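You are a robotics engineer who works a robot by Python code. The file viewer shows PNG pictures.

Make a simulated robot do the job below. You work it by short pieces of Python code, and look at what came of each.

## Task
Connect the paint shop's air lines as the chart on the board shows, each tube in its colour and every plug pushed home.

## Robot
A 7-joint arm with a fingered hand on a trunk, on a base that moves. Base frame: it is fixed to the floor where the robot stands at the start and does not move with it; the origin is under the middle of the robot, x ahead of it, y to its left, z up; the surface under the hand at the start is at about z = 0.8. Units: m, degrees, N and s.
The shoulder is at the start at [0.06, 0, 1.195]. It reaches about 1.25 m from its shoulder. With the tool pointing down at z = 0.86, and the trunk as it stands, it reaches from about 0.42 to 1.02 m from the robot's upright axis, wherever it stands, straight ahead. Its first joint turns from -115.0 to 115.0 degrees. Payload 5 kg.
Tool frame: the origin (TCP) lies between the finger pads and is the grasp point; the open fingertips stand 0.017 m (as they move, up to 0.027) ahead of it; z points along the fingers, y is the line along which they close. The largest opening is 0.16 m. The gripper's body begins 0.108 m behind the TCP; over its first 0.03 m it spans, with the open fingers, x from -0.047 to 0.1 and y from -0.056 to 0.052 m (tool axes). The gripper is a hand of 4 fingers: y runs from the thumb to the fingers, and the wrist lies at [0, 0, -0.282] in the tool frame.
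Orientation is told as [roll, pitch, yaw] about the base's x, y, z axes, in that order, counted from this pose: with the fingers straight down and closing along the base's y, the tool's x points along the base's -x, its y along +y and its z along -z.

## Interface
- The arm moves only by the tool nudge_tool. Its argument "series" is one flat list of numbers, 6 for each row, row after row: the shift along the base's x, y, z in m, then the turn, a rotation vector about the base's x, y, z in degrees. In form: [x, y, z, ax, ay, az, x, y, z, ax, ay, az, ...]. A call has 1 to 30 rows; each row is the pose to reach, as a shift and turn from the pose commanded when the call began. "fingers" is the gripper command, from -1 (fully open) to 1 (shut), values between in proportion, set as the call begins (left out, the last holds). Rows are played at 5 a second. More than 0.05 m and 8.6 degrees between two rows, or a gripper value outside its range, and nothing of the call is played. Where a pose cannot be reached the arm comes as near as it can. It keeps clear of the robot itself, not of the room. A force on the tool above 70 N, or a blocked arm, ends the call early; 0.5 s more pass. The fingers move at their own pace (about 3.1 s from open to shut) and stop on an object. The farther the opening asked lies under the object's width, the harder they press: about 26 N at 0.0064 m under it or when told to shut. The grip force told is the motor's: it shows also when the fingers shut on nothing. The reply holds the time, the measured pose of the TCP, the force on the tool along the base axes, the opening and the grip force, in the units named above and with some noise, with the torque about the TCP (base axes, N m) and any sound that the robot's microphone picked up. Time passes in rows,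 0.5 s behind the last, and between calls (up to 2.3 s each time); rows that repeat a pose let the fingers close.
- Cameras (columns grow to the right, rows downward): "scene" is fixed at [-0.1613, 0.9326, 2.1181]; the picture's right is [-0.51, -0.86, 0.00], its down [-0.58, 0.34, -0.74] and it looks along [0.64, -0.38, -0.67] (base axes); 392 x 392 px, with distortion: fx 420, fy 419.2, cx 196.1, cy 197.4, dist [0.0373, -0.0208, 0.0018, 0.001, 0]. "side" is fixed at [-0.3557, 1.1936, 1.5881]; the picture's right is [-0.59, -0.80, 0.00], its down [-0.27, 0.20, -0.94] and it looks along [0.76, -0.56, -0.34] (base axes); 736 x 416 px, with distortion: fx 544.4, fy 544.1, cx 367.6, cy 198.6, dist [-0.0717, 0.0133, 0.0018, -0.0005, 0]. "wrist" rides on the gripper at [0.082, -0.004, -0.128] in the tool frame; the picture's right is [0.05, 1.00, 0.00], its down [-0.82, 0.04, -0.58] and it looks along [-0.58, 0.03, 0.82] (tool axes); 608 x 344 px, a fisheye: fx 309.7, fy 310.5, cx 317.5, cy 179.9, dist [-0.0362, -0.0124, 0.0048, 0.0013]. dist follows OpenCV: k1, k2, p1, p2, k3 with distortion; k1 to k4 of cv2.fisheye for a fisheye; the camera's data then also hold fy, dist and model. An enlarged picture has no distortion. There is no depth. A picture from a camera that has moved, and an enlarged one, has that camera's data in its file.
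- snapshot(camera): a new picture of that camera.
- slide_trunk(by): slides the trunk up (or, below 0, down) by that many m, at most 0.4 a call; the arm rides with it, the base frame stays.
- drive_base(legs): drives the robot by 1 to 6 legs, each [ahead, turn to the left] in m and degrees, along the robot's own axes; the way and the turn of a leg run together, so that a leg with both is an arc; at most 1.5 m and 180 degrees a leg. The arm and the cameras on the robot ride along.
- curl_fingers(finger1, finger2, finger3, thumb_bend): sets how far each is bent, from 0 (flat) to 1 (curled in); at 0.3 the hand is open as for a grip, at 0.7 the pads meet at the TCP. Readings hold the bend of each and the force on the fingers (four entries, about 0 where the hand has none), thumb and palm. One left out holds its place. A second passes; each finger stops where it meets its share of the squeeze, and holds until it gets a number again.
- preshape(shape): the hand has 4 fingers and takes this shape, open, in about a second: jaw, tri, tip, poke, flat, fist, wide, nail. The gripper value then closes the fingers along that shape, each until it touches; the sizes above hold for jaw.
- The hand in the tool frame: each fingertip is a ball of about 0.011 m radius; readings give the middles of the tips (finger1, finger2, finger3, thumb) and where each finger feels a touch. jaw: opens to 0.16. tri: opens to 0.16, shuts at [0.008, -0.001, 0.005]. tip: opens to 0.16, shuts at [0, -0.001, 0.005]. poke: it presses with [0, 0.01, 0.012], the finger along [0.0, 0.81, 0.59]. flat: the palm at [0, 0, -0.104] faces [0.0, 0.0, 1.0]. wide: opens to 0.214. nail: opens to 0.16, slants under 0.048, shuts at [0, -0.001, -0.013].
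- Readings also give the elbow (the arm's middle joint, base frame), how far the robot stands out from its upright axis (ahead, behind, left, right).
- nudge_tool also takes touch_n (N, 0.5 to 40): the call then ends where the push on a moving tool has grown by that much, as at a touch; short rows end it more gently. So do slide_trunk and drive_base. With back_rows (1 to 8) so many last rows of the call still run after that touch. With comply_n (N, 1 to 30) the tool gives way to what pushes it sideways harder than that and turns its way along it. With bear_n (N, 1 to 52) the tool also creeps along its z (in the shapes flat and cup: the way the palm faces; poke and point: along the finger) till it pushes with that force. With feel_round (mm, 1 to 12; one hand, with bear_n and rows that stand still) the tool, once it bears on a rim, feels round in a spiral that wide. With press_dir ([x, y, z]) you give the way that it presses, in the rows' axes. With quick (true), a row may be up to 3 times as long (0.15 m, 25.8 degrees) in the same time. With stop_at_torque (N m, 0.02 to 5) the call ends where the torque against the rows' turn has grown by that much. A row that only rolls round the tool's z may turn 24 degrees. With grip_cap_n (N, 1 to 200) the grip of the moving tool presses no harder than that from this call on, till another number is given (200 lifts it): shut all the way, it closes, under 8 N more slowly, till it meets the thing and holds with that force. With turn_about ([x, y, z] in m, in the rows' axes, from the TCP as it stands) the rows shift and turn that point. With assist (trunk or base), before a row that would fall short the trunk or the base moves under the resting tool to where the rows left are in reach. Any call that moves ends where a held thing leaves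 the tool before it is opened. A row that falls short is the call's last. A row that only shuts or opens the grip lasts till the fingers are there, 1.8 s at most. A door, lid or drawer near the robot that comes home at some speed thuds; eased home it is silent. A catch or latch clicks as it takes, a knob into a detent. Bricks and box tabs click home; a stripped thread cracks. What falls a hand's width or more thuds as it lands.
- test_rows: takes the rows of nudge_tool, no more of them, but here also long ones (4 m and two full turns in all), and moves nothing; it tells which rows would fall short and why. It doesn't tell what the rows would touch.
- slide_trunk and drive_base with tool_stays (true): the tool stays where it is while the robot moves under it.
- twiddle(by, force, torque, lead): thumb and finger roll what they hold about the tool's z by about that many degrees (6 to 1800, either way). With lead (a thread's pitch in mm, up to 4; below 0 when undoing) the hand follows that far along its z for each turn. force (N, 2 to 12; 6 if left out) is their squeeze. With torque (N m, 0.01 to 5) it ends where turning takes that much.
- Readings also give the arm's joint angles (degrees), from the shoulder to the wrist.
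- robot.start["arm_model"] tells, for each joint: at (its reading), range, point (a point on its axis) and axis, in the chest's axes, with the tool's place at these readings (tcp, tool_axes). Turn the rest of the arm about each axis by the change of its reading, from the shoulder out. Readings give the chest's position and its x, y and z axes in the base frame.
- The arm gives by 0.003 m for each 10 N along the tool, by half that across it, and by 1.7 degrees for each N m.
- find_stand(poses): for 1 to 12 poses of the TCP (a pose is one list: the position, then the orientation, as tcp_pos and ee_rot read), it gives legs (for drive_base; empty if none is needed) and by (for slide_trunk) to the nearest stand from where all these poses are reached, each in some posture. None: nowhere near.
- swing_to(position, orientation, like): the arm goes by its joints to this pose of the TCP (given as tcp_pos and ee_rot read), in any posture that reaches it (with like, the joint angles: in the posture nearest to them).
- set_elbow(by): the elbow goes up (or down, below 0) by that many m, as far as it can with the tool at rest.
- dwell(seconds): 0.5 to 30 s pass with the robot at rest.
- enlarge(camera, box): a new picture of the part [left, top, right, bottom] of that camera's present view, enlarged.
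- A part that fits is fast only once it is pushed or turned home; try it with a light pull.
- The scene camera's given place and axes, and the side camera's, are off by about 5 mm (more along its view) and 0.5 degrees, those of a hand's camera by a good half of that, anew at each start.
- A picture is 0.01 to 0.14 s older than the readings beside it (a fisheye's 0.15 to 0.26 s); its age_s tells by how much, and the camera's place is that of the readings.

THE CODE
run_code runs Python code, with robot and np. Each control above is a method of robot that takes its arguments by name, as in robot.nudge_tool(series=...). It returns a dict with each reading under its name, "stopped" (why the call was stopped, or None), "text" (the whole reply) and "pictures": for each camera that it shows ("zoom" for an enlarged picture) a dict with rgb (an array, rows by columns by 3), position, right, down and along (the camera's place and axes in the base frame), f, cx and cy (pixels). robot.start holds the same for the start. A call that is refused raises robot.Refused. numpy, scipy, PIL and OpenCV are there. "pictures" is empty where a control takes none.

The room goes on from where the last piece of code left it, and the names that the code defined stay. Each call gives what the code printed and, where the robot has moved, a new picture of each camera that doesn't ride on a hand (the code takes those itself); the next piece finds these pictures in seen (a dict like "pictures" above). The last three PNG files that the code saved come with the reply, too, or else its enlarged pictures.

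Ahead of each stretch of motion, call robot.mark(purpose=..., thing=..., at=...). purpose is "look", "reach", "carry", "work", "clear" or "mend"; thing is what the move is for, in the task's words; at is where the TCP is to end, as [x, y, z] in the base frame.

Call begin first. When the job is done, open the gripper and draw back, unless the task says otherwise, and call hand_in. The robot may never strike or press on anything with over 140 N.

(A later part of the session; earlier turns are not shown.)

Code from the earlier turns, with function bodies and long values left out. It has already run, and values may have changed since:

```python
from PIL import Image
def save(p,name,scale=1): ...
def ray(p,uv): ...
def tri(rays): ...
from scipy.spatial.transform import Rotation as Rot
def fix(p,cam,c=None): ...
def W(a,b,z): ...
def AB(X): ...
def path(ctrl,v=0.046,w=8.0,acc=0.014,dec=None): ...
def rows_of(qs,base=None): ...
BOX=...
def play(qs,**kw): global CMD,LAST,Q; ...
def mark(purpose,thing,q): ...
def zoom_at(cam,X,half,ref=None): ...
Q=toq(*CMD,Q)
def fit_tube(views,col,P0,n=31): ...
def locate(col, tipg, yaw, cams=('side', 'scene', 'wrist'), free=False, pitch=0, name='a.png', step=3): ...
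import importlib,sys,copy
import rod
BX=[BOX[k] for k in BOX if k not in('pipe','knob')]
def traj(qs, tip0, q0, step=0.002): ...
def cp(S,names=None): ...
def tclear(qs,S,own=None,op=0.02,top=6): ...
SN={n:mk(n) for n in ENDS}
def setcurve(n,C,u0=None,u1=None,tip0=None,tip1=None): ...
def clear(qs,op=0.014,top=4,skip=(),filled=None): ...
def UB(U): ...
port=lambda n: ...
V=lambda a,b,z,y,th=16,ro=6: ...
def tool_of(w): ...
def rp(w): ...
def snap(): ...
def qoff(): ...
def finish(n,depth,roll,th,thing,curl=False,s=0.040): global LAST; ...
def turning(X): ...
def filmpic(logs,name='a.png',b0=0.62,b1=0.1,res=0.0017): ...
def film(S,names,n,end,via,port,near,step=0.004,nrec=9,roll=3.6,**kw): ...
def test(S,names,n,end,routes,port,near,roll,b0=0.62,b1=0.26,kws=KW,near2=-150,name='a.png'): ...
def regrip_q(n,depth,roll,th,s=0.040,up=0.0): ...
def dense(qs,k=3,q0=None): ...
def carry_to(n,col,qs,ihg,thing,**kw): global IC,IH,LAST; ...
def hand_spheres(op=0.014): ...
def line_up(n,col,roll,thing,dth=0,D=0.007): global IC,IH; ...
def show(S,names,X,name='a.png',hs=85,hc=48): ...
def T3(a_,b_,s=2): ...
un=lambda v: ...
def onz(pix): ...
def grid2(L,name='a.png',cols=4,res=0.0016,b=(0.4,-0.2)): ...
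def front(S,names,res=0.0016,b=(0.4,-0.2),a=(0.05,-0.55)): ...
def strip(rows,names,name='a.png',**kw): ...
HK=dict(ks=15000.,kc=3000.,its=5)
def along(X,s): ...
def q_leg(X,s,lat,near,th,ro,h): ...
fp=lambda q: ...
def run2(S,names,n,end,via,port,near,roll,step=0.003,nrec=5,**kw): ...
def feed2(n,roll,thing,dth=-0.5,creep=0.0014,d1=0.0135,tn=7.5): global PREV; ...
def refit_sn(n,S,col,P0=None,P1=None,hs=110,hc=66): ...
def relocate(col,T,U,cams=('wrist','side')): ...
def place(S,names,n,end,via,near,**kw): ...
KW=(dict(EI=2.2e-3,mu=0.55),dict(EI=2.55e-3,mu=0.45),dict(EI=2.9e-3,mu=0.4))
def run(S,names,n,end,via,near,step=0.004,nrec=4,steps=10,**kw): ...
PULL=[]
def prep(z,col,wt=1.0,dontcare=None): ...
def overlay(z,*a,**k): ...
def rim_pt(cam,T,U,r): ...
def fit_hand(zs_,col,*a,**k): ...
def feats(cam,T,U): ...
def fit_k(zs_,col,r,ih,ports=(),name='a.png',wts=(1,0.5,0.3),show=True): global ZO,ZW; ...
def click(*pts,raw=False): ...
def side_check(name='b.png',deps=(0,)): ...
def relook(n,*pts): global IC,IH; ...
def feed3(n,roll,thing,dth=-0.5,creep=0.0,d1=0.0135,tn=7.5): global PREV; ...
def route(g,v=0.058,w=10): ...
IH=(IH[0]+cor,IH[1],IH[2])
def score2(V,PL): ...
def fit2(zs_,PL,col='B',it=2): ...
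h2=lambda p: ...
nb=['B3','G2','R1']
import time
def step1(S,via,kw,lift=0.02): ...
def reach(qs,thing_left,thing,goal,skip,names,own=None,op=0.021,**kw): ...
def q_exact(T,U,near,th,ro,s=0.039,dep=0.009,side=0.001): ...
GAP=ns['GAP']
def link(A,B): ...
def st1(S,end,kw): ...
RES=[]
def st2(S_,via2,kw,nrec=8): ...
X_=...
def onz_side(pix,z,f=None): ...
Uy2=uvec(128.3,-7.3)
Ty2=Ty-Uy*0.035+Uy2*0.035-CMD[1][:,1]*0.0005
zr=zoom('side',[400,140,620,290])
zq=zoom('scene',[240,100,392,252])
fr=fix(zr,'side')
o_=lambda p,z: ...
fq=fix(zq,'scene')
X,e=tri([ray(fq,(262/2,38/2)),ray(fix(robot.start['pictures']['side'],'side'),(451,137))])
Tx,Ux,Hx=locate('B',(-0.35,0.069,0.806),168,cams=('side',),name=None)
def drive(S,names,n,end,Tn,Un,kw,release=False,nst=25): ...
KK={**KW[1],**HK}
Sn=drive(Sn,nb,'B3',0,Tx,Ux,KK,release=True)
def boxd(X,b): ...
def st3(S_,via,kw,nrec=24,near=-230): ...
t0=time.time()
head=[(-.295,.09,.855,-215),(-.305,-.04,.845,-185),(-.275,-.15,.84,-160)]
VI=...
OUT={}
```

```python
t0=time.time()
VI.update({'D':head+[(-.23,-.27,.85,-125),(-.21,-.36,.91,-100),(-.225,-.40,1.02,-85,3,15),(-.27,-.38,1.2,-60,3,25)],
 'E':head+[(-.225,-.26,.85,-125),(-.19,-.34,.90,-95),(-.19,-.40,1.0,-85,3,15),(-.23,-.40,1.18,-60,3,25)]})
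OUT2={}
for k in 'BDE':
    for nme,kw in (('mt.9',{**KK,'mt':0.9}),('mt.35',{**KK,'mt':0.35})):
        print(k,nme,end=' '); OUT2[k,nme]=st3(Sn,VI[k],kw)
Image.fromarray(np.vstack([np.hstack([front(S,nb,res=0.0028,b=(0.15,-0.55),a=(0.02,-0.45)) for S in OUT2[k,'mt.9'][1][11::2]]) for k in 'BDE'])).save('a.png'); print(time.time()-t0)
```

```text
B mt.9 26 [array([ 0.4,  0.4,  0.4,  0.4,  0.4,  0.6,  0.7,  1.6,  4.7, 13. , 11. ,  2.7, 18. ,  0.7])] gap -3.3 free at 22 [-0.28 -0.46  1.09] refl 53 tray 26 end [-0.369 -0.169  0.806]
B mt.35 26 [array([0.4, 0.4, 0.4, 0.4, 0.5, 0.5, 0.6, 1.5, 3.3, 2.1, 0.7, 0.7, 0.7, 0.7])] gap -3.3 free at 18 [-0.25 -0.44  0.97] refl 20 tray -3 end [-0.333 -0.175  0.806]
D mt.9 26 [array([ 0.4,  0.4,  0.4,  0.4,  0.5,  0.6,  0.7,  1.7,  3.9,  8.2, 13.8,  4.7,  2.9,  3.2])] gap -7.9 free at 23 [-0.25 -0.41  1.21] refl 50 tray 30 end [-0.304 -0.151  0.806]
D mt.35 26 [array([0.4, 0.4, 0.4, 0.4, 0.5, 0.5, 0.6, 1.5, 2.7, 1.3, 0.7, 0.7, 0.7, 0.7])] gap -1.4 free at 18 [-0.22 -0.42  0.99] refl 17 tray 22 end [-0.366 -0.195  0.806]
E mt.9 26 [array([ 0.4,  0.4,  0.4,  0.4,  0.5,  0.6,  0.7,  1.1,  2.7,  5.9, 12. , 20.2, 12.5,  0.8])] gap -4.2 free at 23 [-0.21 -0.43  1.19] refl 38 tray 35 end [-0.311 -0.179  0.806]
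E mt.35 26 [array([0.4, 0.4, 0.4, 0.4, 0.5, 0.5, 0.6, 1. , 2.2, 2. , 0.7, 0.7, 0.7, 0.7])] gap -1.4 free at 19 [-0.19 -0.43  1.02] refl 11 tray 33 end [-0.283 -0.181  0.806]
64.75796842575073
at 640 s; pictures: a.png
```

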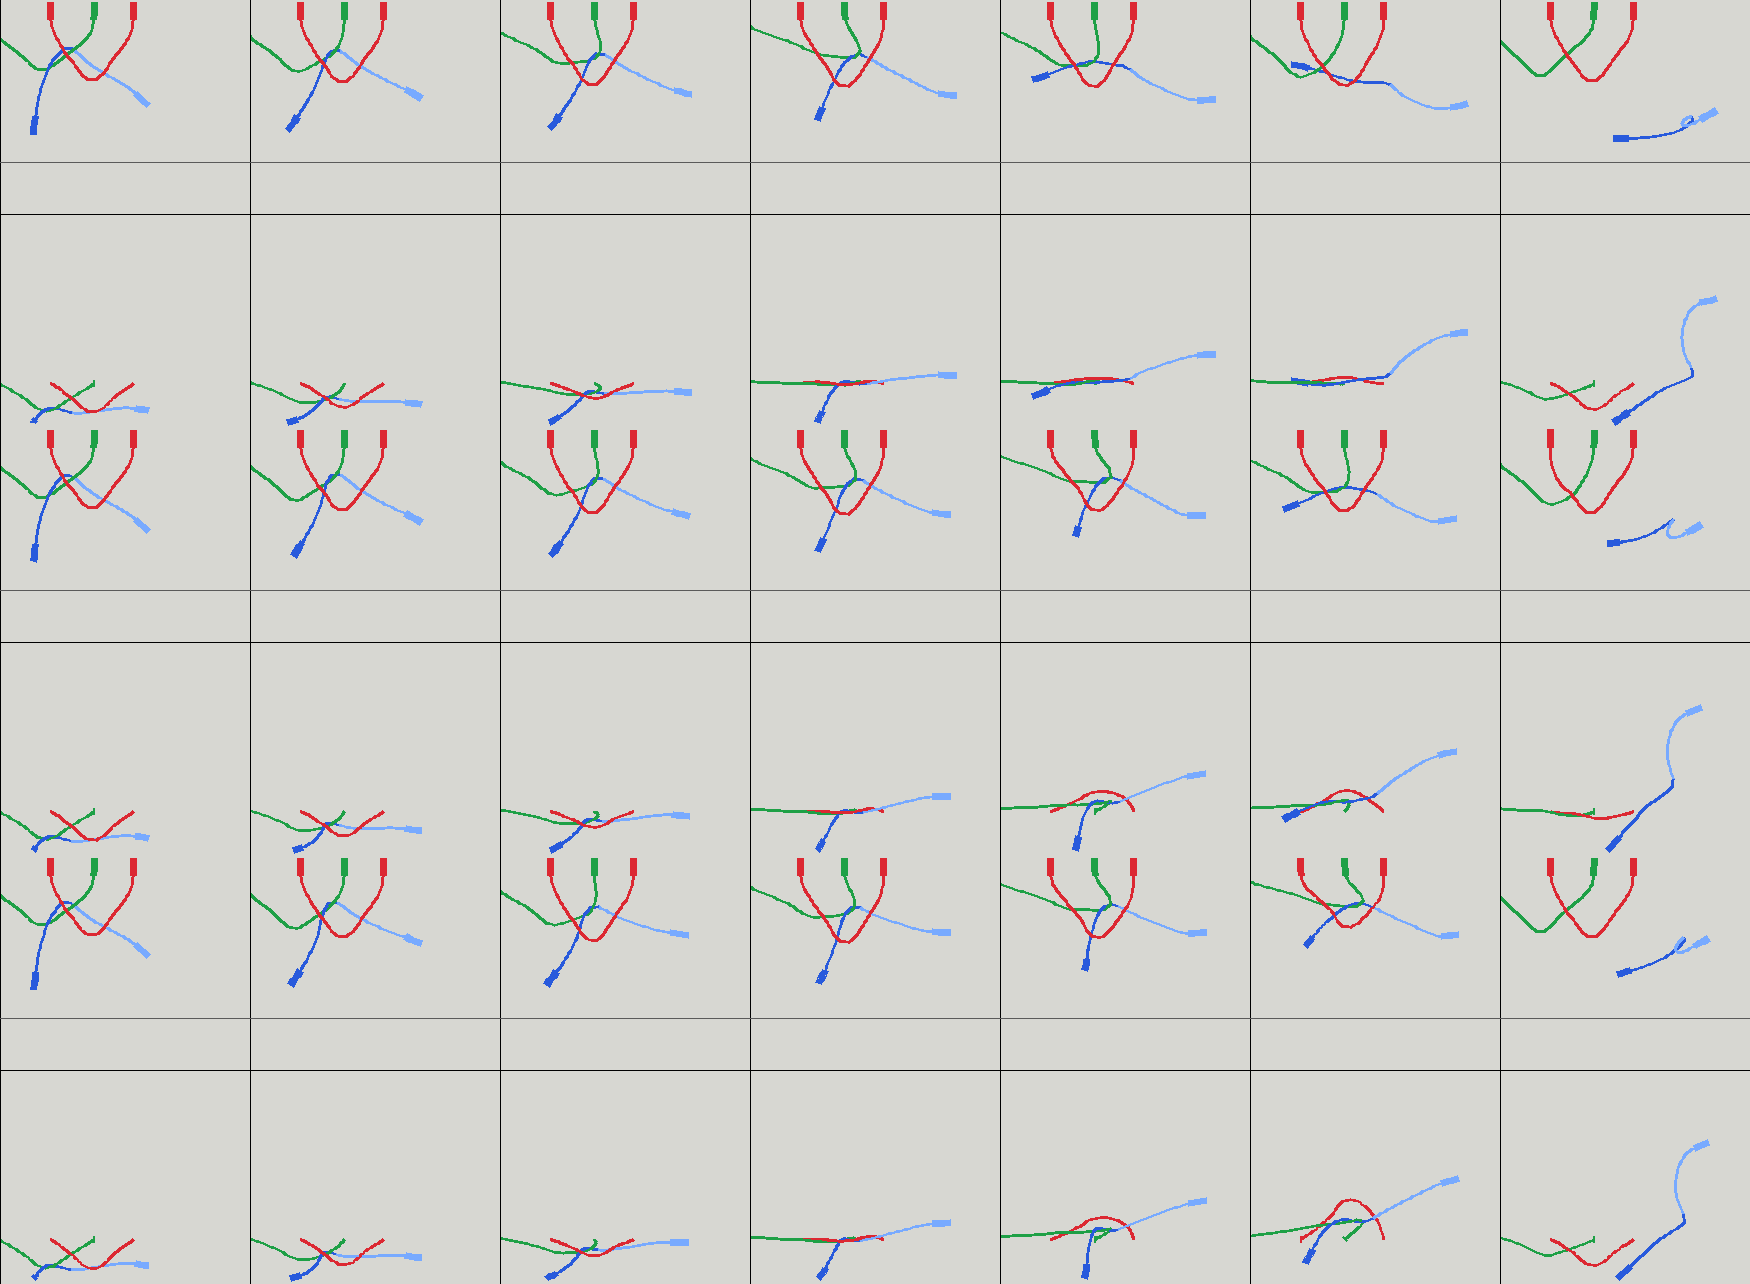

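```python
e1=V(-0.25,-0.215,0.852,-140,19,9)
qs1=path([Q,Q+[-0.004,0.001,0.02,0,-1,0],V(-0.315,0.105,0.853,-220,7,6),V(-0.365,0.0,0.85,-192,8,6),V(-0.30,-0.135,0.846,-163,16,7),e1],v=0.032,w=7,acc=0.01,dec=0.008)
qs2=path([e1,V(-0.228,-0.29,0.875,-120,22,12),V(-0.222,-0.37,0.925,-106,29,10),V(-0.235,-0.41,1.01,-98,37,6),V(-0.255,-0.405,1.07,-92,40,4)],v=0.02,w=5,acc=0.02,dec=0.02)
oth={k:SN[k] for k in ['B2','G2','R1']}
print(len(qs1),clear(dense(qs1),0.006,4),'|',tclear(dense(qs1),oth,None,0.006,3))
print(len(qs2),clear(dense(qs2,q0=e1),0.006,4),'|',tclear(dense(qs2,q0=e1),oth,None,0.006,3))
print(robot.test_rows(series=rows_of(qs1[::2]+qs2[::2]))['text'][:300])
def simq(S,names,n,end,qs,q0,nrec=12,step=0.003,steps=10,**kw):
    S=dict(S); sub=cp(S,names); tip=sub[n].X[0 if end==0 else -1].copy(); tj=traj(qs,tip,q0,step); FL=[]; GAP.clear()
    log=rod.simulate(sub,move=(n,end,tj),steps=steps,boxes=BX,rec=max(1,len(tj)//nrec),FL=FL,**kw)
    S.update(sub); F=[{**{k:v.X for k,v in S.items()},**{k:X[i*22:(i+1)*22] for i,k in enumerate(sub)}} for X in log[1:nrec]]+[{k:v.X for k,v in S.items()}]
    f=np.linalg.norm(FL,axis=1); print('pull',np.round([np.median(c) for c in np.array_split(f,14)],1),'gap %.1f'%(min(GAP)*1e3),'link',[link(s['B3'],s['G2']) for s in F] if 'G2' in names else '','refl %.0f tray %.0f'%tuple(min(boxd(s[n],BOX[k]) for s in F)*1e3 for k in('bins','tray')))
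    return S,F
KM={**KK,'mt':0.45}
Sa,Fa=simq(Sn,nb,'B3',1,qs1,Q,nrec=3,**KM); Sb,Fb=simq(Sa,nb,'B3',1,qs2,e1,nrec=12,**KM)
Image.fromarray(np.hstack([front(S,nb,res=0.0028,b=(0.15,-0.5),a=(0.02,-0.45)) for S in Fa[-1:]+Fb[1::2]])).save('a.png')
```

```text
17 f1-table -6@0, f3-table 6@0, thtip-table 8@0, f2tip-table 10@0 | cam-B2[10] -9, body-B2[11] 9
18 f3-bins 22@4, f1-bins 25@12 | 
every row is in reach
fingertips at the last pose, as now bent (base frame): [[0.853, -0.163, 1.044], [0.756, -0.205, 1.059], [0.862, -0.207, 1.083], [0.728, -0.21, 1.059]]
pull [0.3 0.4 0.4 0.4 0.4 0.4 0.4 0.4 0.4 0.4 0.5 0.5 0.5 0.5] gap -0.1 link [1.0, 1.0, 1.0] refl 130 tray 107
pull [0.6 0.7 0.8 1.3 2.1 3.  4.4 4.9 2.3 2.2 5.3 0.7 0.7 0.7] gap -1.4 link [1.0, 1.0, 1.0, 1.0, 1.0, 1.0, 1.0, 1.0, 1.0, 0.0, 0.0, -0.0] refl -3 tray 5
at 640 s; pictures: scene, side, a.png
```

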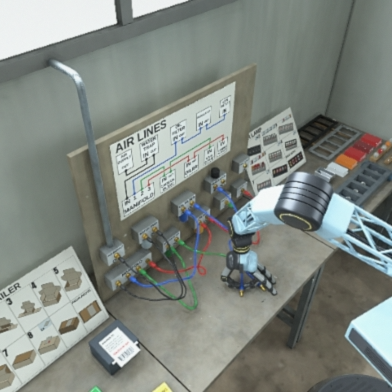

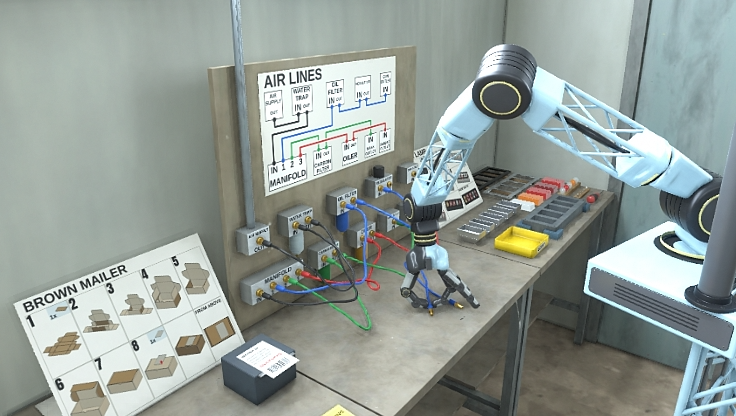

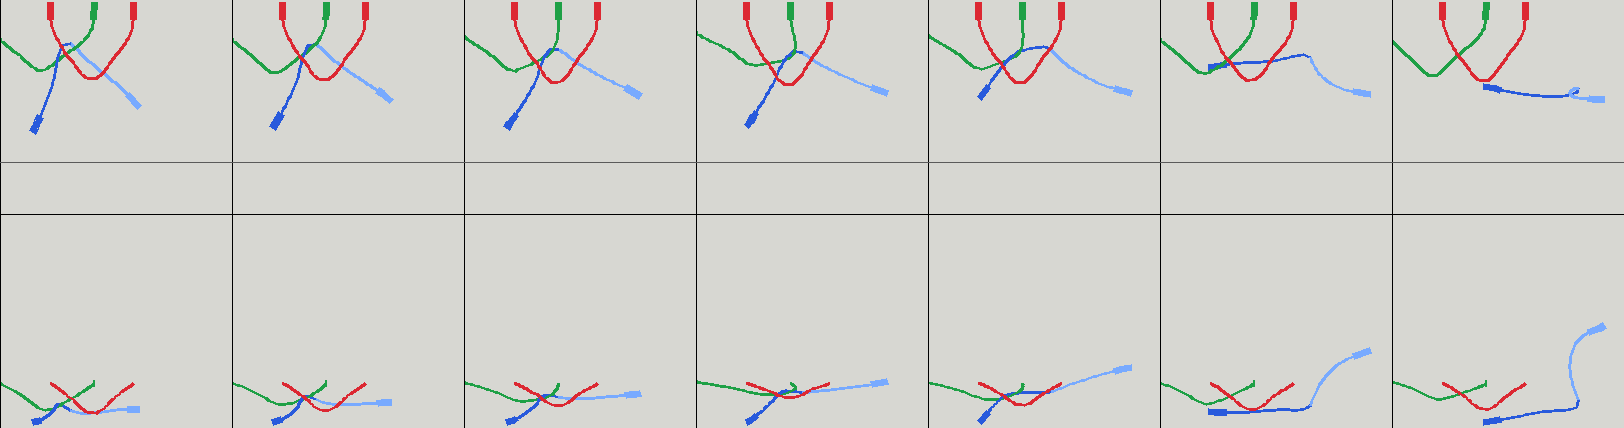

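```python
mark('mend','draw the last blue tube out from round the green one',e1)
r=play(qs1,fingers=1.0); print(r['finger forces'])
X_=W(-0.19,-0.05,0.84); save(zoom_at('side',X_,95),'b.png',1.6); save(zoom_at('scene',X_,55),'c.png',2)
w=snap(); zw=zoom_at('wrist',W(*Q[:3]),80,w); IH,_=fit_hand([zw],'B',rp(w),IH,name='a.png')
```

```text
t 643.6 stop: None | q [-0.2505 -0.2158  0.8525] [-140.1   18.8    8.9] | F(a,b,z) [ 0.7 -0.2 -0.7] | op 0.0022 grip 11.9 | J [-31.0, 54.7, -33.1, 104.2, 12.2, 33.6, 33.4]
    touch: [-, [-0.0024, 0.0043, -0.0014], -, [-0.0011, -0.0091, -0.0024]]
    joints allow a turn about the tool's z of: [180.0, -260.0]
[0.0, 19.8, 0.1, 0.0, 20.3, 0.1]
in hand: s 42.0 depth 10.7 side 3.6 | lean 15.4 skew -1.6 | score 307 [-0.8 -1.  -0.2  2.   0.4 29.5]
at 644 s; pictures: scene, side, b.png, c.png, a.png
```

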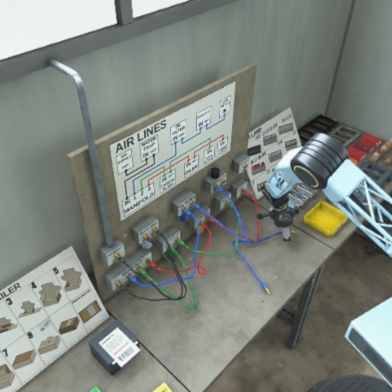

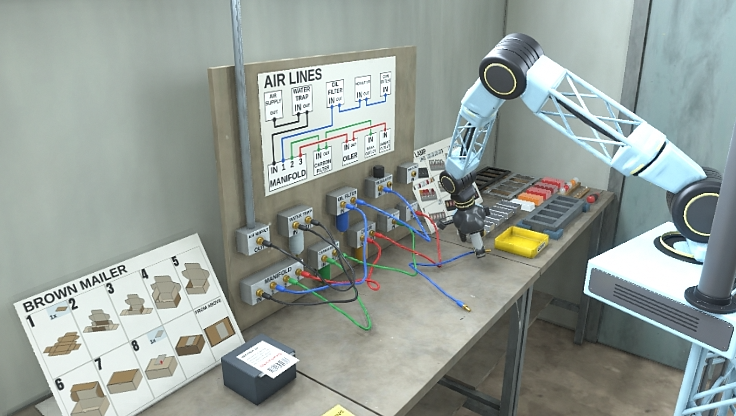

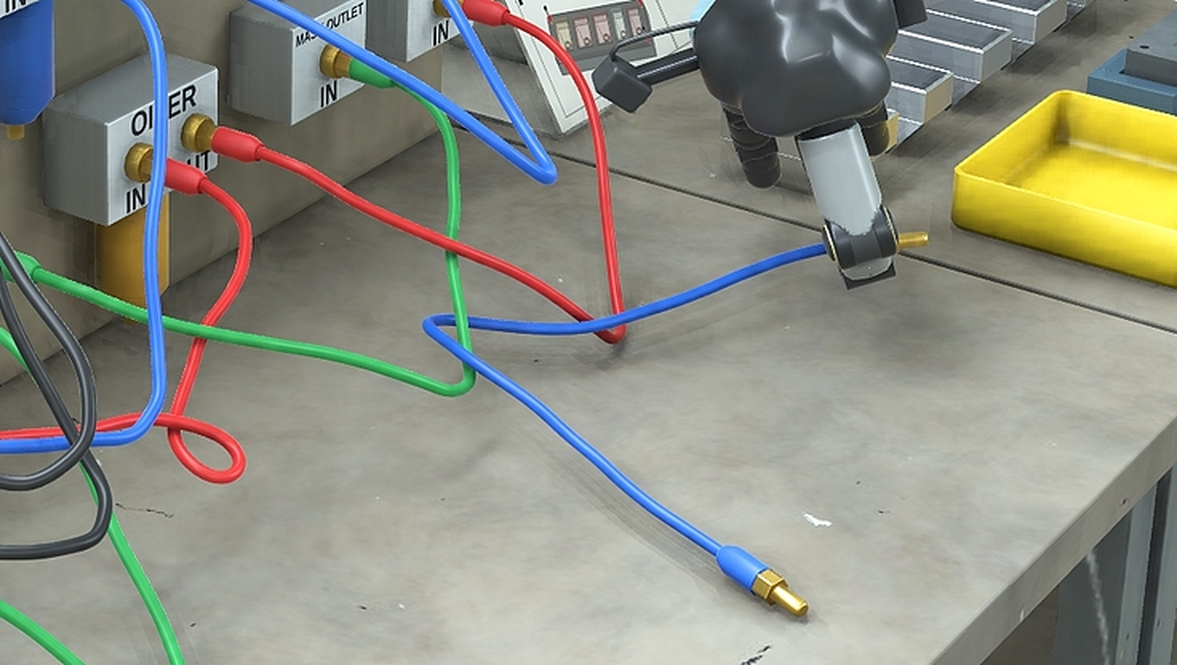

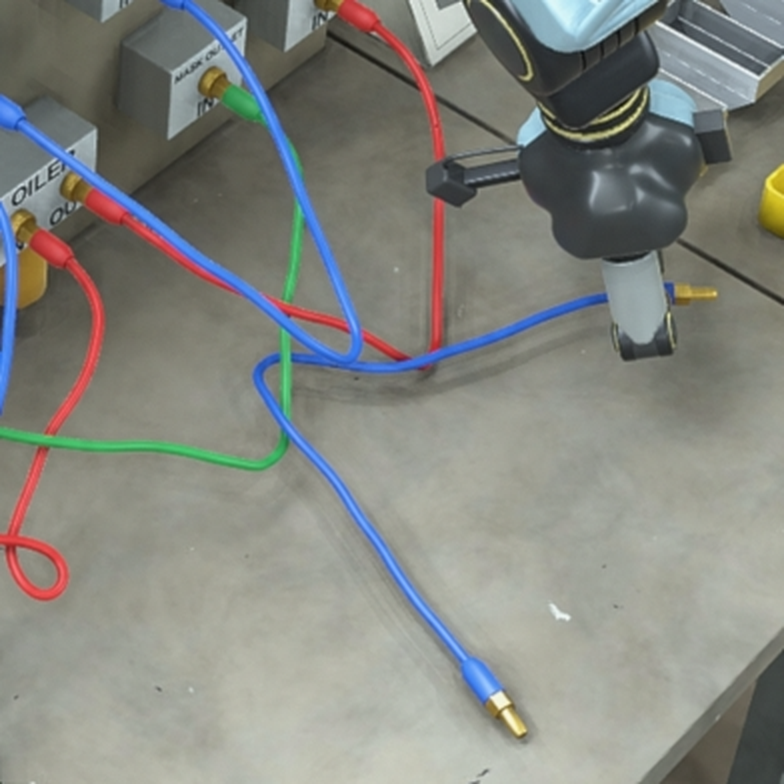

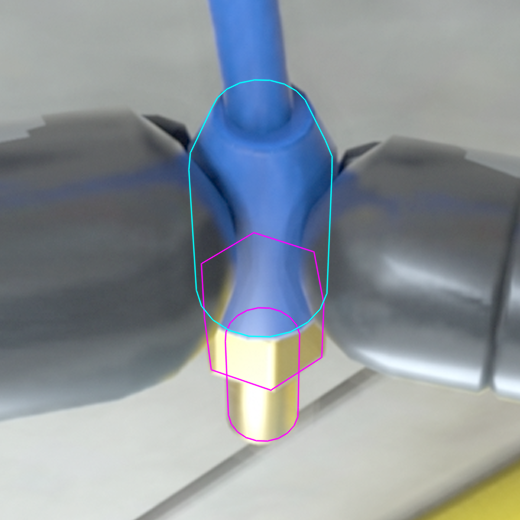

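```python
zs,zc=zoom_at('side',X_,95),zoom_at('scene',X_,55); fs,fc=fix(zs,'side'),fix(zc,'scene')
Tx,Ux,Hx=locate('B',onz_side((803/1.6,608/1.6),0.806),170,cams=('side','scene'),name=None)
p_,R_=tool_of(w); Tyh,Uyh=p_+R_@IH[0],R_@IH[1]
pts=[T3((a_[0]/1.6,a_[1]/1.6),b_) for a_,b_ in [((640,494),(405,580)),((545,413),(335,485)),((470,362),(285,425)),((428,328),(258,378)),((462,320),(290,358)),((530,328),(360,365)),((610,322),(425,360)),((720,282),(530,322))]]
C=fit_tube([zs,zc],'B',[Tx-Ux*0.05]+pts+[Tyh-Uyh*0.05],n=35)
SN['B3']=copy.deepcopy(Sa['B3']); setcurve('B3',C,UB(Ux),UB(Uyh),AB(Tx),AB(Tyh)); SN['B3'].pin={}
for k,col in (('G2','G'),('R1','R')):
    S_old=SN[k]; X0=S_old.X
    refit_sn(k,SN,col,port('MA' if k=='G2' else 'SA'),port('CO' if k=='G2' else 'OO'),hs=120,hc=66); SN[k].hold(0); SN[k].hold(1)
print(link(SN['B3'].X,SN['G2'].X),link(SN['B3'].X,SN['R1'].X)); print(np.round(SN['B3'].X,3).tolist())
show(SN,['B3','G2','R1'],X_,hs=95,hc=55)
```

```text
B tip [-0.3701  0.0652  0.8048] yaw 162.9 pitch -5.3 score 730
[-0.2676  0.0321  0.8131] 0.0014
[-0.2057  0.0167  0.8285] 0.0021
[-0.1609  0.0097  0.8382] 0.0004
[-0.1275 -0.0055  0.84  ] 0.0002
[-0.1272 -0.0365  0.8319] 0.0003
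[-0.1525 -0.0662  0.8229] 0.0028
[-0.1787 -0.0971  0.8221] 0.0009
[-0.2081 -0.1582  0.8294] 0.0013
B length 0.443 z mm [10, 11, 12, 13, 15, 17, 20, 23, 27, 31, 35, 38, 41, 42, 42, 40, 37, 33, 30, 27, 24, 23, 22, 23, 24, 25, 26, 28, 29, 31, 33, 34, 36, 37, 39]
G length 0.468 z mm [114, 106, 100, 97, 93, 90, 89, 89, 86, 79, 68, 59, 51, 44, 36, 35, 41, 48, 55, 62, 68, 74, 79, 84, 90, 96, 102, 107, 112, 115, 115]
R length 0.439 z mm [114, 112, 110, 107, 102, 97, 89, 78, 64, 51, 40, 31, 25, 23, 24, 26, 26, 30, 36, 44, 51, 58, 65, 73, 83, 92, 102, 109, 114, 115, 115]
0.0 -0.0
[[-0.37, 0.065, 0.805], [-0.322, 0.05, 0.81], [-0.3, 0.045, 0.812], [-0.277, 0.039, 0.814], [-0.255, 0.032, 0.819], [-0.234, 0.026, 0.824], [-0.212, 0.021, 0.83], [-0.19, 0.016, 0.836], [-0.167, 0.012, 0.841], [-0.145, 0.005, 0.842], [-0.126, -0.008, 0.839], [-0.119, -0.028, 0.833], [-0.13, -0.048, 0.827], [-0.148, -0.063, 0.823], [-0.166, -0.077, 0.822], [-0.18, -0.096, 0.824], [-0.191, -0.116, 0.826], [-0.201, -0.137, 0.829], [-0.211, -0.158, 0.832], [-0.22, -0.179, 0.835], [-0.234, -0.198, 0.839], [-0.283, -0.241, 0.843]]
at 644 s; pictures: a.png
```

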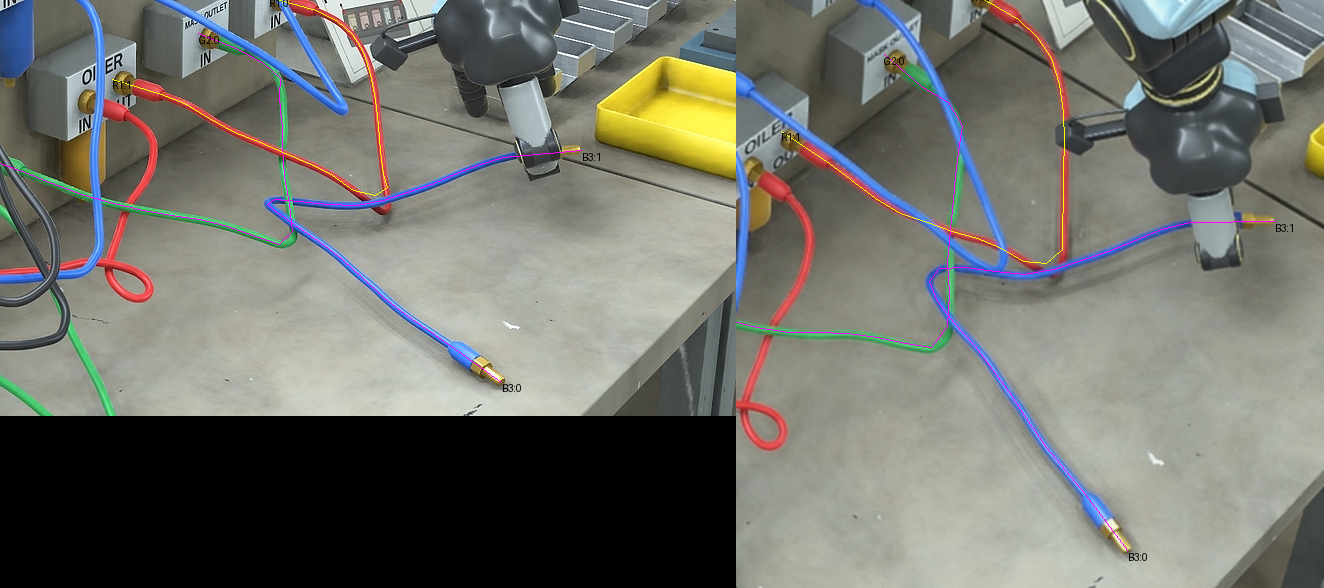

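```python
Xg=SN['G2'].X.copy(); print(np.round(Xg[4:13],3).tolist())
cam_=AB(fs['position'])
for i,d in ((6,0.004),(7,0.012),(8,0.022),(9,0.024),(10,0.016),(11,0.008)): Xg[i]+=un(Xg[i]-cam_)*d
Xg[:,2]=np.maximum(Xg[:,2],0.804); SN['G2'].set(Xg); print(np.round(Xg[4:13],3).tolist())
Xr=SN['R1'].X.copy(); i=Xr[:,2].argmin(); print(np.round(Xr[i-2:i+3],3).tolist())
for j,d in ((-2,0.004),(-1,0.011),(0,0.013),(1,0.011),(2,0.004)): Xr[i+j,2]-=d
SN['R1'].set(Xr)
print(link(SN['B3'].X,SN['G2'].X))
S1_=drive(SN,nb,'B3',1,Tyh,Uyh,KM,nst=5); print(link(S1_['B3'].X,S1_['G2'].X),np.round(S1_['B3'].X[::3],3).tolist())
show(S1_,['B3','G2','R1'],X_,hs=95,hc=55)
```

```text
[[-0.084, -0.088, 0.893], [-0.097, -0.068, 0.89], [-0.112, -0.048, 0.888], [-0.125, -0.03, 0.879], [-0.136, -0.014, 0.864], [-0.151, 0.0, 0.85], [-0.165, 0.017, 0.838], [-0.168, 0.04, 0.837], [-0.158, 0.059, 0.849]]
[[-0.084, -0.088, 0.893], [-0.097, -0.068, 0.89], [-0.11, -0.051, 0.886], [-0.119, -0.039, 0.874], [-0.126, -0.031, 0.854], [-0.14, -0.018, 0.84], [-0.157, 0.005, 0.831], [-0.164, 0.034, 0.833], [-0.158, 0.059, 0.849]]
[[-0.145, -0.151, 0.837], [-0.157, -0.136, 0.824], [-0.171, -0.117, 0.824], [-0.173, -0.096, 0.826], [-0.162, -0.078, 0.834]]
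1.0
1.0 [[-0.386, 0.065, 0.806], [-0.294, 0.031, 0.812], [-0.226, 0.013, 0.826], [-0.156, 0.003, 0.837], [-0.146, -0.047, 0.817], [-0.188, -0.105, 0.821], [-0.219, -0.169, 0.834], [-0.283, -0.241, 0.843]]
at 644 s; pictures: a.png
```

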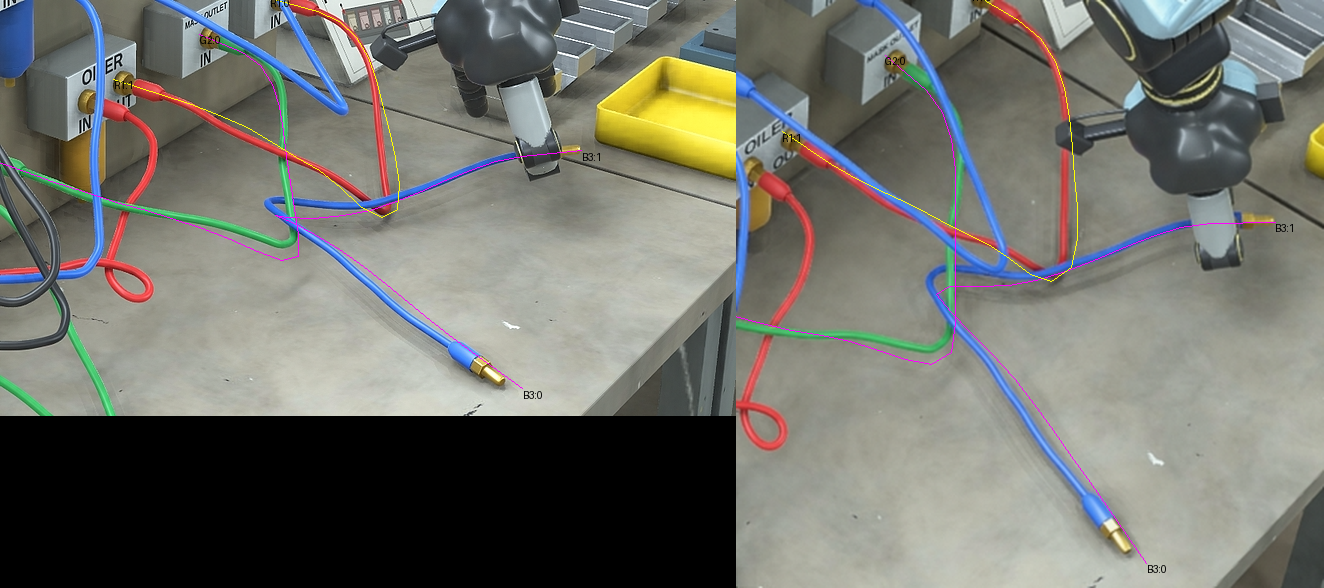

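```python
t0=time.time(); e1=Q.copy()
PA={'low':[V(-0.228,-0.29,0.875,-120,22,12),V(-0.228,-0.36,0.925,-108,29,10),V(-0.25,-0.39,1.01,-100,37,6),V(-0.275,-0.385,1.10,-92,40,4)],
 'up':[V(-0.23,-0.28,0.89,-122,26,12),V(-0.23,-0.33,0.97,-110,36,8),V(-0.25,-0.35,1.06,-104,42,6),V(-0.275,-0.34,1.16,-95,42,4)],
 'board':[V(-0.20,-0.26,0.88,-115,24,14),V(-0.165,-0.32,0.925,-92,28,14),V(-0.17,-0.37,1.0,-85,36,10),V(-0.22,-0.37,1.12,-85,42,4)],
 'front':[V(-0.27,-0.29,0.87,-130,22,10),V(-0.30,-0.36,0.90,-122,26,8),V(-0.335,-0.40,0.97,-118,34,6),V(-0.35,-0.40,1.07,-105,40,4)]}
O3={}
for k,c in PA.items():
    q_=path([e1]+c,v=0.02,w=5,acc=0.02,dec=0.02)
    for mt in (0.4,0.75):
        print(k,mt,end=' '); O3[k,mt]=simq(S1_,nb,'B3',1,q_,e1,nrec=12,**{**KK,'mt':mt})
Image.fromarray(np.vstack([np.hstack([front(S,nb,res=0.0034,b=(0.15,-0.5),a=(0.02,-0.45)) for S in O3[k,0.4][1][4:]]) for k in PA])).save('a.png'); print(time.time()-t0)
```

```text
low 0.4 pull [1.1 1.8 3.2 4.6 5.4 2.2 1.2 1.3 0.9 0.8 0.7 0.7 0.7 0.7] gap -1.2 link [1.0, 1.0, 1.0, 1.0, 1.0, 1.0, 1.0, -0.0, 0.0, 0.0, 0.0, -0.0] refl 30 tray 6
low 0.75 pull [ 1.3  2.3  3.8  6.6  9.3 12.8 15.3 20.7 20.3  6.   2.6  2.7 92.5  0.7] gap -3.1 link [1.0, 1.0, 1.0, 1.0, 1.0, 1.0, 1.0, 1.0, 1.0, 1.0, 1.0, 0.0] refl 66 tray 32
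up 0.4 pull [1.  1.6 2.7 3.9 5.1 6.  5.4 3.5 1.4 1.5 1.  0.7 0.7 0.7] gap -2.9 link [1.0, 1.0, 1.0, 1.0, 1.0, 1.0, 1.0, 1.0, 1.0, -0.0, -0.0, 0.0] refl 69 tray 68
up 0.75 pull [ 1.3  1.8  3.4  5.3  7.   9.2 11.9 13.7 13.9  4.2  2.2 76.7  0.8  0.7] gap -2.1 link [1.0, 1.0, 1.0, 1.0, 1.0, 1.0, 1.0, 1.0, 1.0, 1.0, 1.0, 0.0] refl 87 tray 68
board 0.4 pull [1.  1.  2.2 3.3 3.7 5.5 6.5 6.6 3.8 1.7 1.8 3.5 1.  0.7] gap -1.5 link [1.0, 1.0, 1.0, 1.0, 1.0, 1.0, 1.0, 1.0, 1.0, 1.0, 1.0, 0.0] refl 49 tray 61
board 0.75 pull [ 1.   1.5  2.6  4.3  6.3  8.2 10.8 14.1 16.8 17.  12.4  6.4  7.2  0.8] gap -2.7 link [1.0, 1.0, 1.0, 1.0, 1.0, 1.0, 1.0, 1.0, 1.0, 1.0, 1.0, 0.0] refl 56 tray 65
front 0.4 pull [1.2 2.3 4.4 5.9 4.  1.4 4.5 0.9 0.5 0.6 0.6 0.7 0.7 0.7] gap -1.5 link [1.0, 1.0, 1.0, 1.0, 1.0, 1.0, -0.0, 0.0, 0.0, 0.0, -0.0, 0.0] refl 28 tray -3
front 0.75 pull [ 1.3  2.7  5.4  9.1 14.  13.7 11.5  2.6  1.3  1.4  0.9  0.7  0.7  0.7] gap -3.3 link [1.0, 1.0, 1.0, 1.0, 1.0, 1.0, 1.0, 1.0, 0.0, 0.0, 0.0, -0.0] refl 69 tray -2
30.729899883270264
at 644 s; pictures: a.png
```

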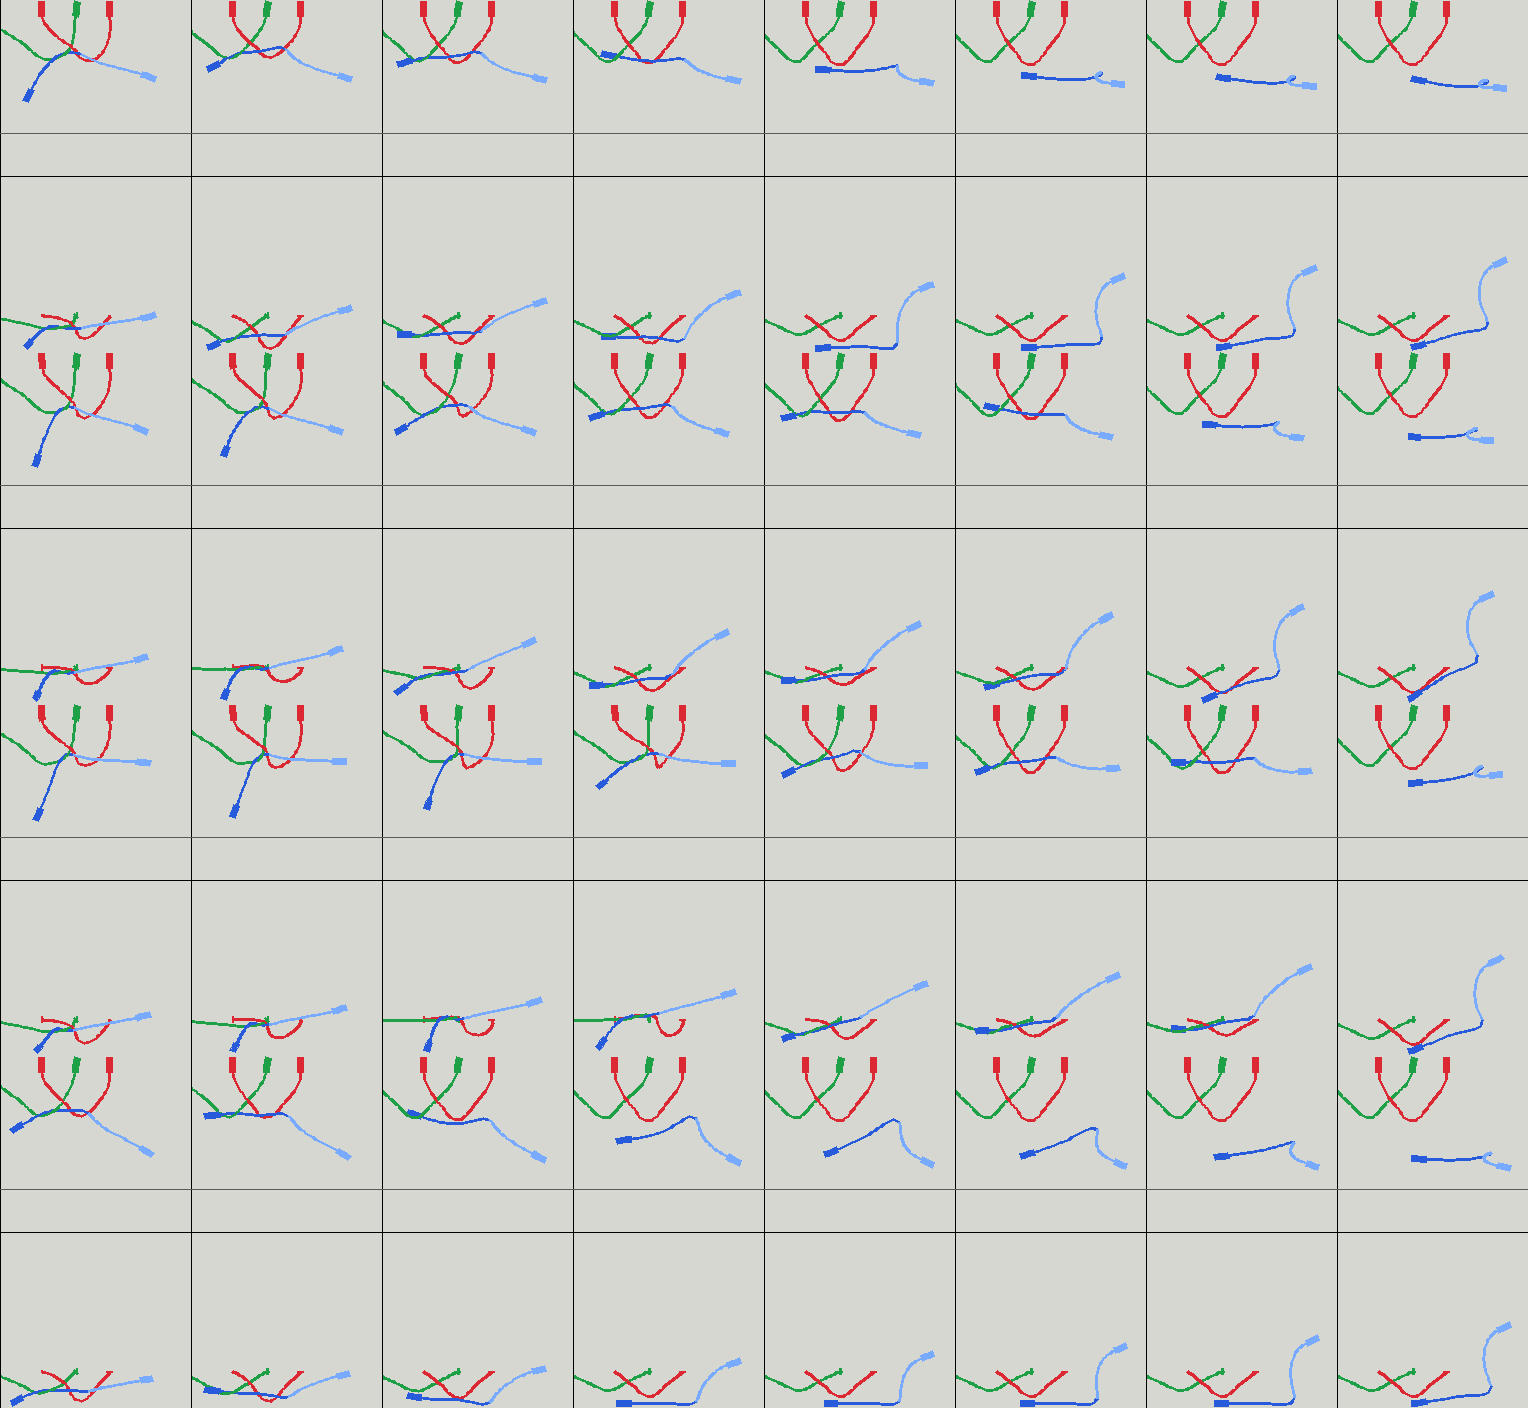

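```python
c=[V(-0.262,-0.28,0.875,-126,24,11),V(-0.288,-0.34,0.93,-118,31,8),V(-0.315,-0.37,1.01,-114,38,6),V(-0.33,-0.365,1.09,-105,40,4)]
qs2=path([Q]+c,v=0.015,w=5,acc=0.02,dec=0.02)
print(len(qs2),clear(dense(qs2),0.006,4),'|',tclear(dense(qs2),oth,None,0.006,3))
_=simq(S1_,nb,'B3',1,qs2,Q,nrec=12,**KM)
t=robot.test_rows(series=rows_of(qs2))['text']; print(t[:40])
if t.startswith('every'):
    mark('mend','draw the last blue tube out from round the green one',qs2[-1])
    r=play(qs2,touch_n=12,fingers=1.0); print(r['finger forces'],r['force'])
    X_=W(-0.2,-0.12,0.88); save(zoom_at('side',X_,115),'b.png',1.6); save(zoom_at('scene',X_,70),'c.png',2)
    w=snap(); zw=zoom_at('wrist',W(*Q[:3]),80,w); IH,_=fit_hand([zw],'B',rp(w),IH,name='a.png')
```

```text
23 f1-bins 25@14, f3-bins 27@4 | 
pull [ 1.1  2.1  3.8  6.   7.1  5.1  5.9  1.2 17.9  0.6  0.7  0.7  0.7  0.7] gap -1.6 link [1.0, 1.0, 1.0, 1.0, 1.0, 1.0, 1.0, 1.0, 0.0, 0.0, 0.0, -0.0] refl 48 tray 12
every row is in reach
fingertips at the 
t 657.0 stop: None | q [-0.3283 -0.3651  1.0882] [-105.3   39.8    3.9] | F(a,b,z) [ 0.1  0.5 -0.2] | op 0.0021 grip 11.4 | J [-39.5, 37.7, -53.2, 114.9, -18.2, 33.4, 10.3]
    touch: [-, [0.0005, 0.005, -0.0018], -, [-0.0001, -0.0092, -0.0021]]
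    joints allow a turn about the tool's z of: [230.0, -210.0]
[0.0, 15.6, 0.0, 0.0, 15.7, 0.1] [0.0, 0.5, -0.2]
in hand: s 41.8 depth 10.8 side 3.3 | lean 17.7 skew -0.8 | score 350 [-0.7  0.3 -0.1 -0.8 -2.4 74.8]
at 658 s; pictures: scene, side, b.png, c.png, a.png
```

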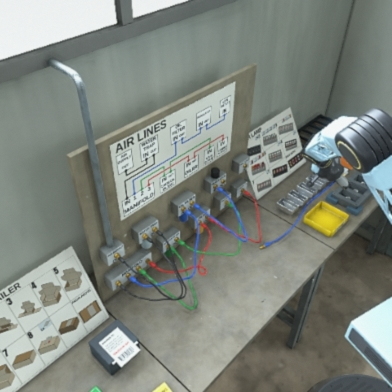

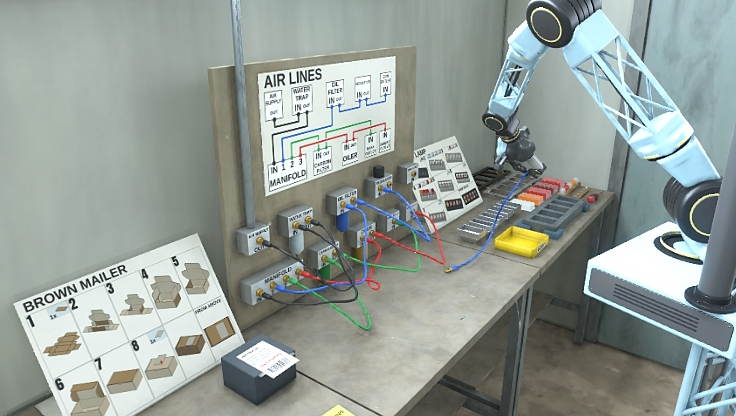

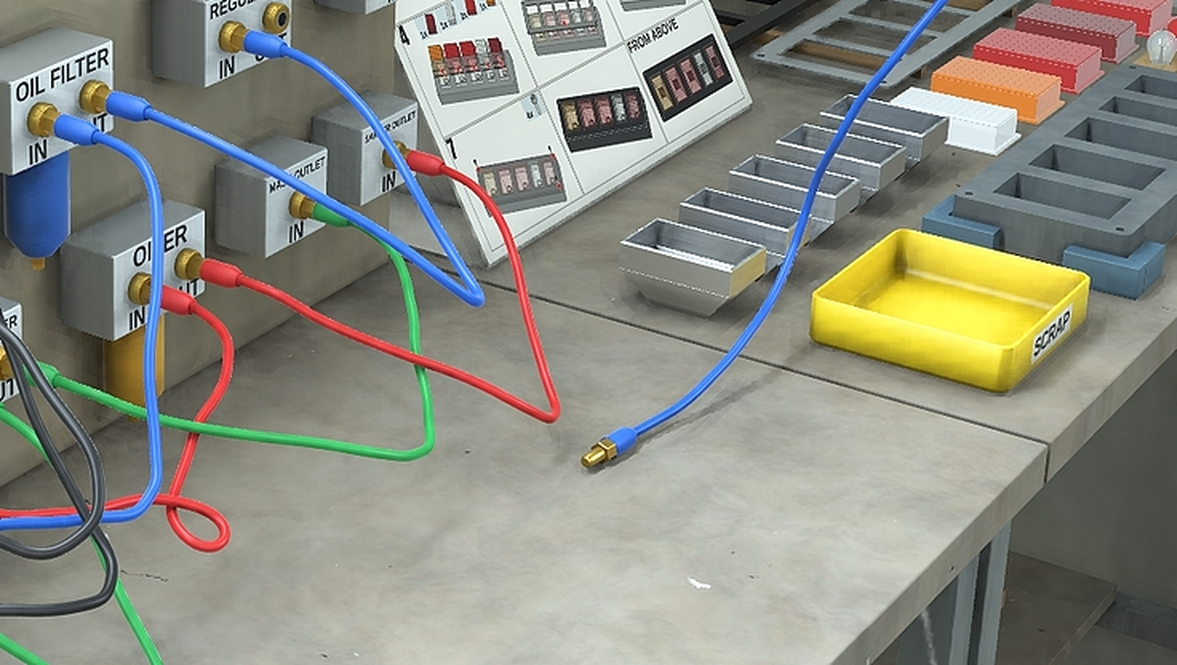

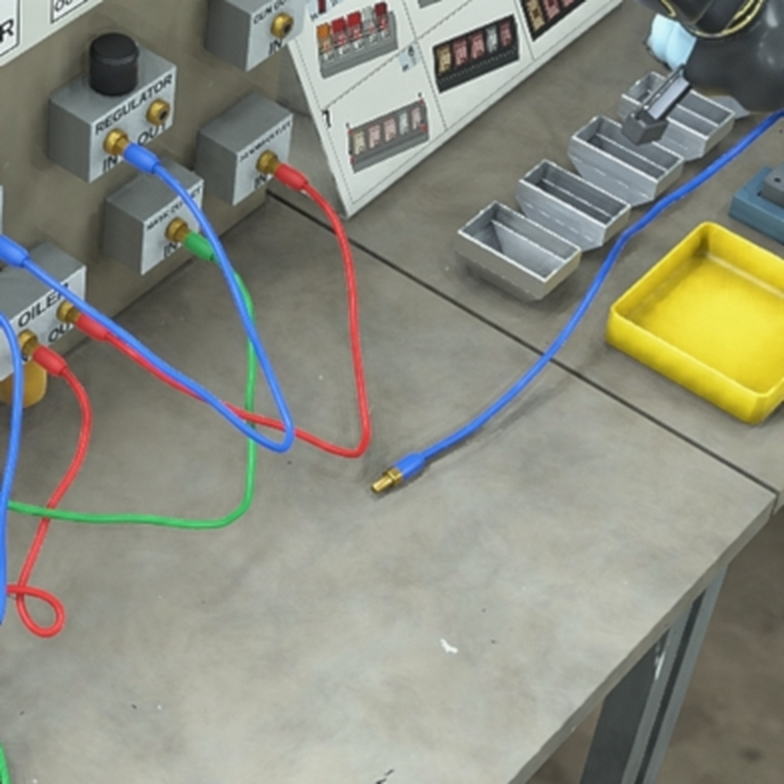

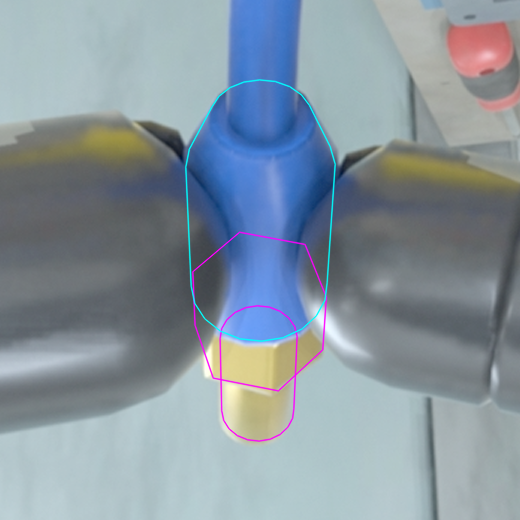

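```python
X_=W(-0.27,-0.25,0.93); zs,zc=zoom_at('side',X_,130),zoom_at('scene',X_,62); fs,fc=fix(zs,'side'),fix(zc,'scene')
f115=fix(zoom_at('side',W(-0.2,-0.12,0.88),115),'side')
Tx,Ux,Hx=locate('B',onz_side((586/1.6,463/1.6),0.805,f115),85,cams=('side','scene'),free=True,pitch=-5,name='b.png')
p_,R_=tool_of(w); Tyh,Uyh=p_+R_@IH[0],R_@IH[1]; print(AB(Tyh),UB(Uyh))
Sst=copy.deepcopy(S1_['B3'])
P=[Tx-Ux*0.05]+[W(*x) for x in [(-0.235,-0.22,0.825),(-0.26,-0.28,0.87),(-0.285,-0.295,0.95),(-0.305,-0.32,1.03)]]+[Tyh-Uyh*0.05]
C=fit_tube([zs,zc],'B',P,n=31)
SN['B3']=Sst; setcurve('B3',C,UB(Ux),UB(Uyh),AB(Tx),AB(Tyh)); SN['B3'].pin={}; print(np.round(SN['B3'].X,3).tolist())
show(SN,['B3'],X_,hs=130,hc=62)
```

```text
B tip [-0.2046 -0.0907  0.8046] yaw 71.5 pitch -4.4 score 825
[-0.3434 -0.4055  1.0942] [-0.2561 -0.8911  0.3746]
B length 0.438 z mm [8, 9, 10, 11, 13, 16, 19, 22, 26, 31, 37, 44, 52, 62, 74, 87, 101, 115, 130, 144, 158, 173, 187, 200, 214, 227, 239, 251, 261, 270, 276]
[[-0.205, -0.091, 0.805], [-0.22, -0.138, 0.808], [-0.227, -0.16, 0.809], [-0.233, -0.182, 0.812], [-0.238, -0.204, 0.815], [-0.241, -0.227, 0.82], [-0.243, -0.249, 0.825], [-0.245, -0.271, 0.833], [-0.246, -0.291, 0.844], [-0.247, -0.308, 0.86], [-0.249, -0.319, 0.879], [-0.252, -0.325, 0.902], [-0.256, -0.326, 0.924], [-0.264, -0.324, 0.946], [-0.274, -0.321, 0.967], [-0.283, -0.319, 0.987], [-0.294, -0.319, 1.008], [-0.304, -0.322, 1.028], [-0.314, -0.33, 1.047], [-0.322, -0.343, 1.064], [-0.33, -0.361, 1.076], [-0.343, -0.405, 1.094]]
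at 659 s; pictures: b.png, a.png
```

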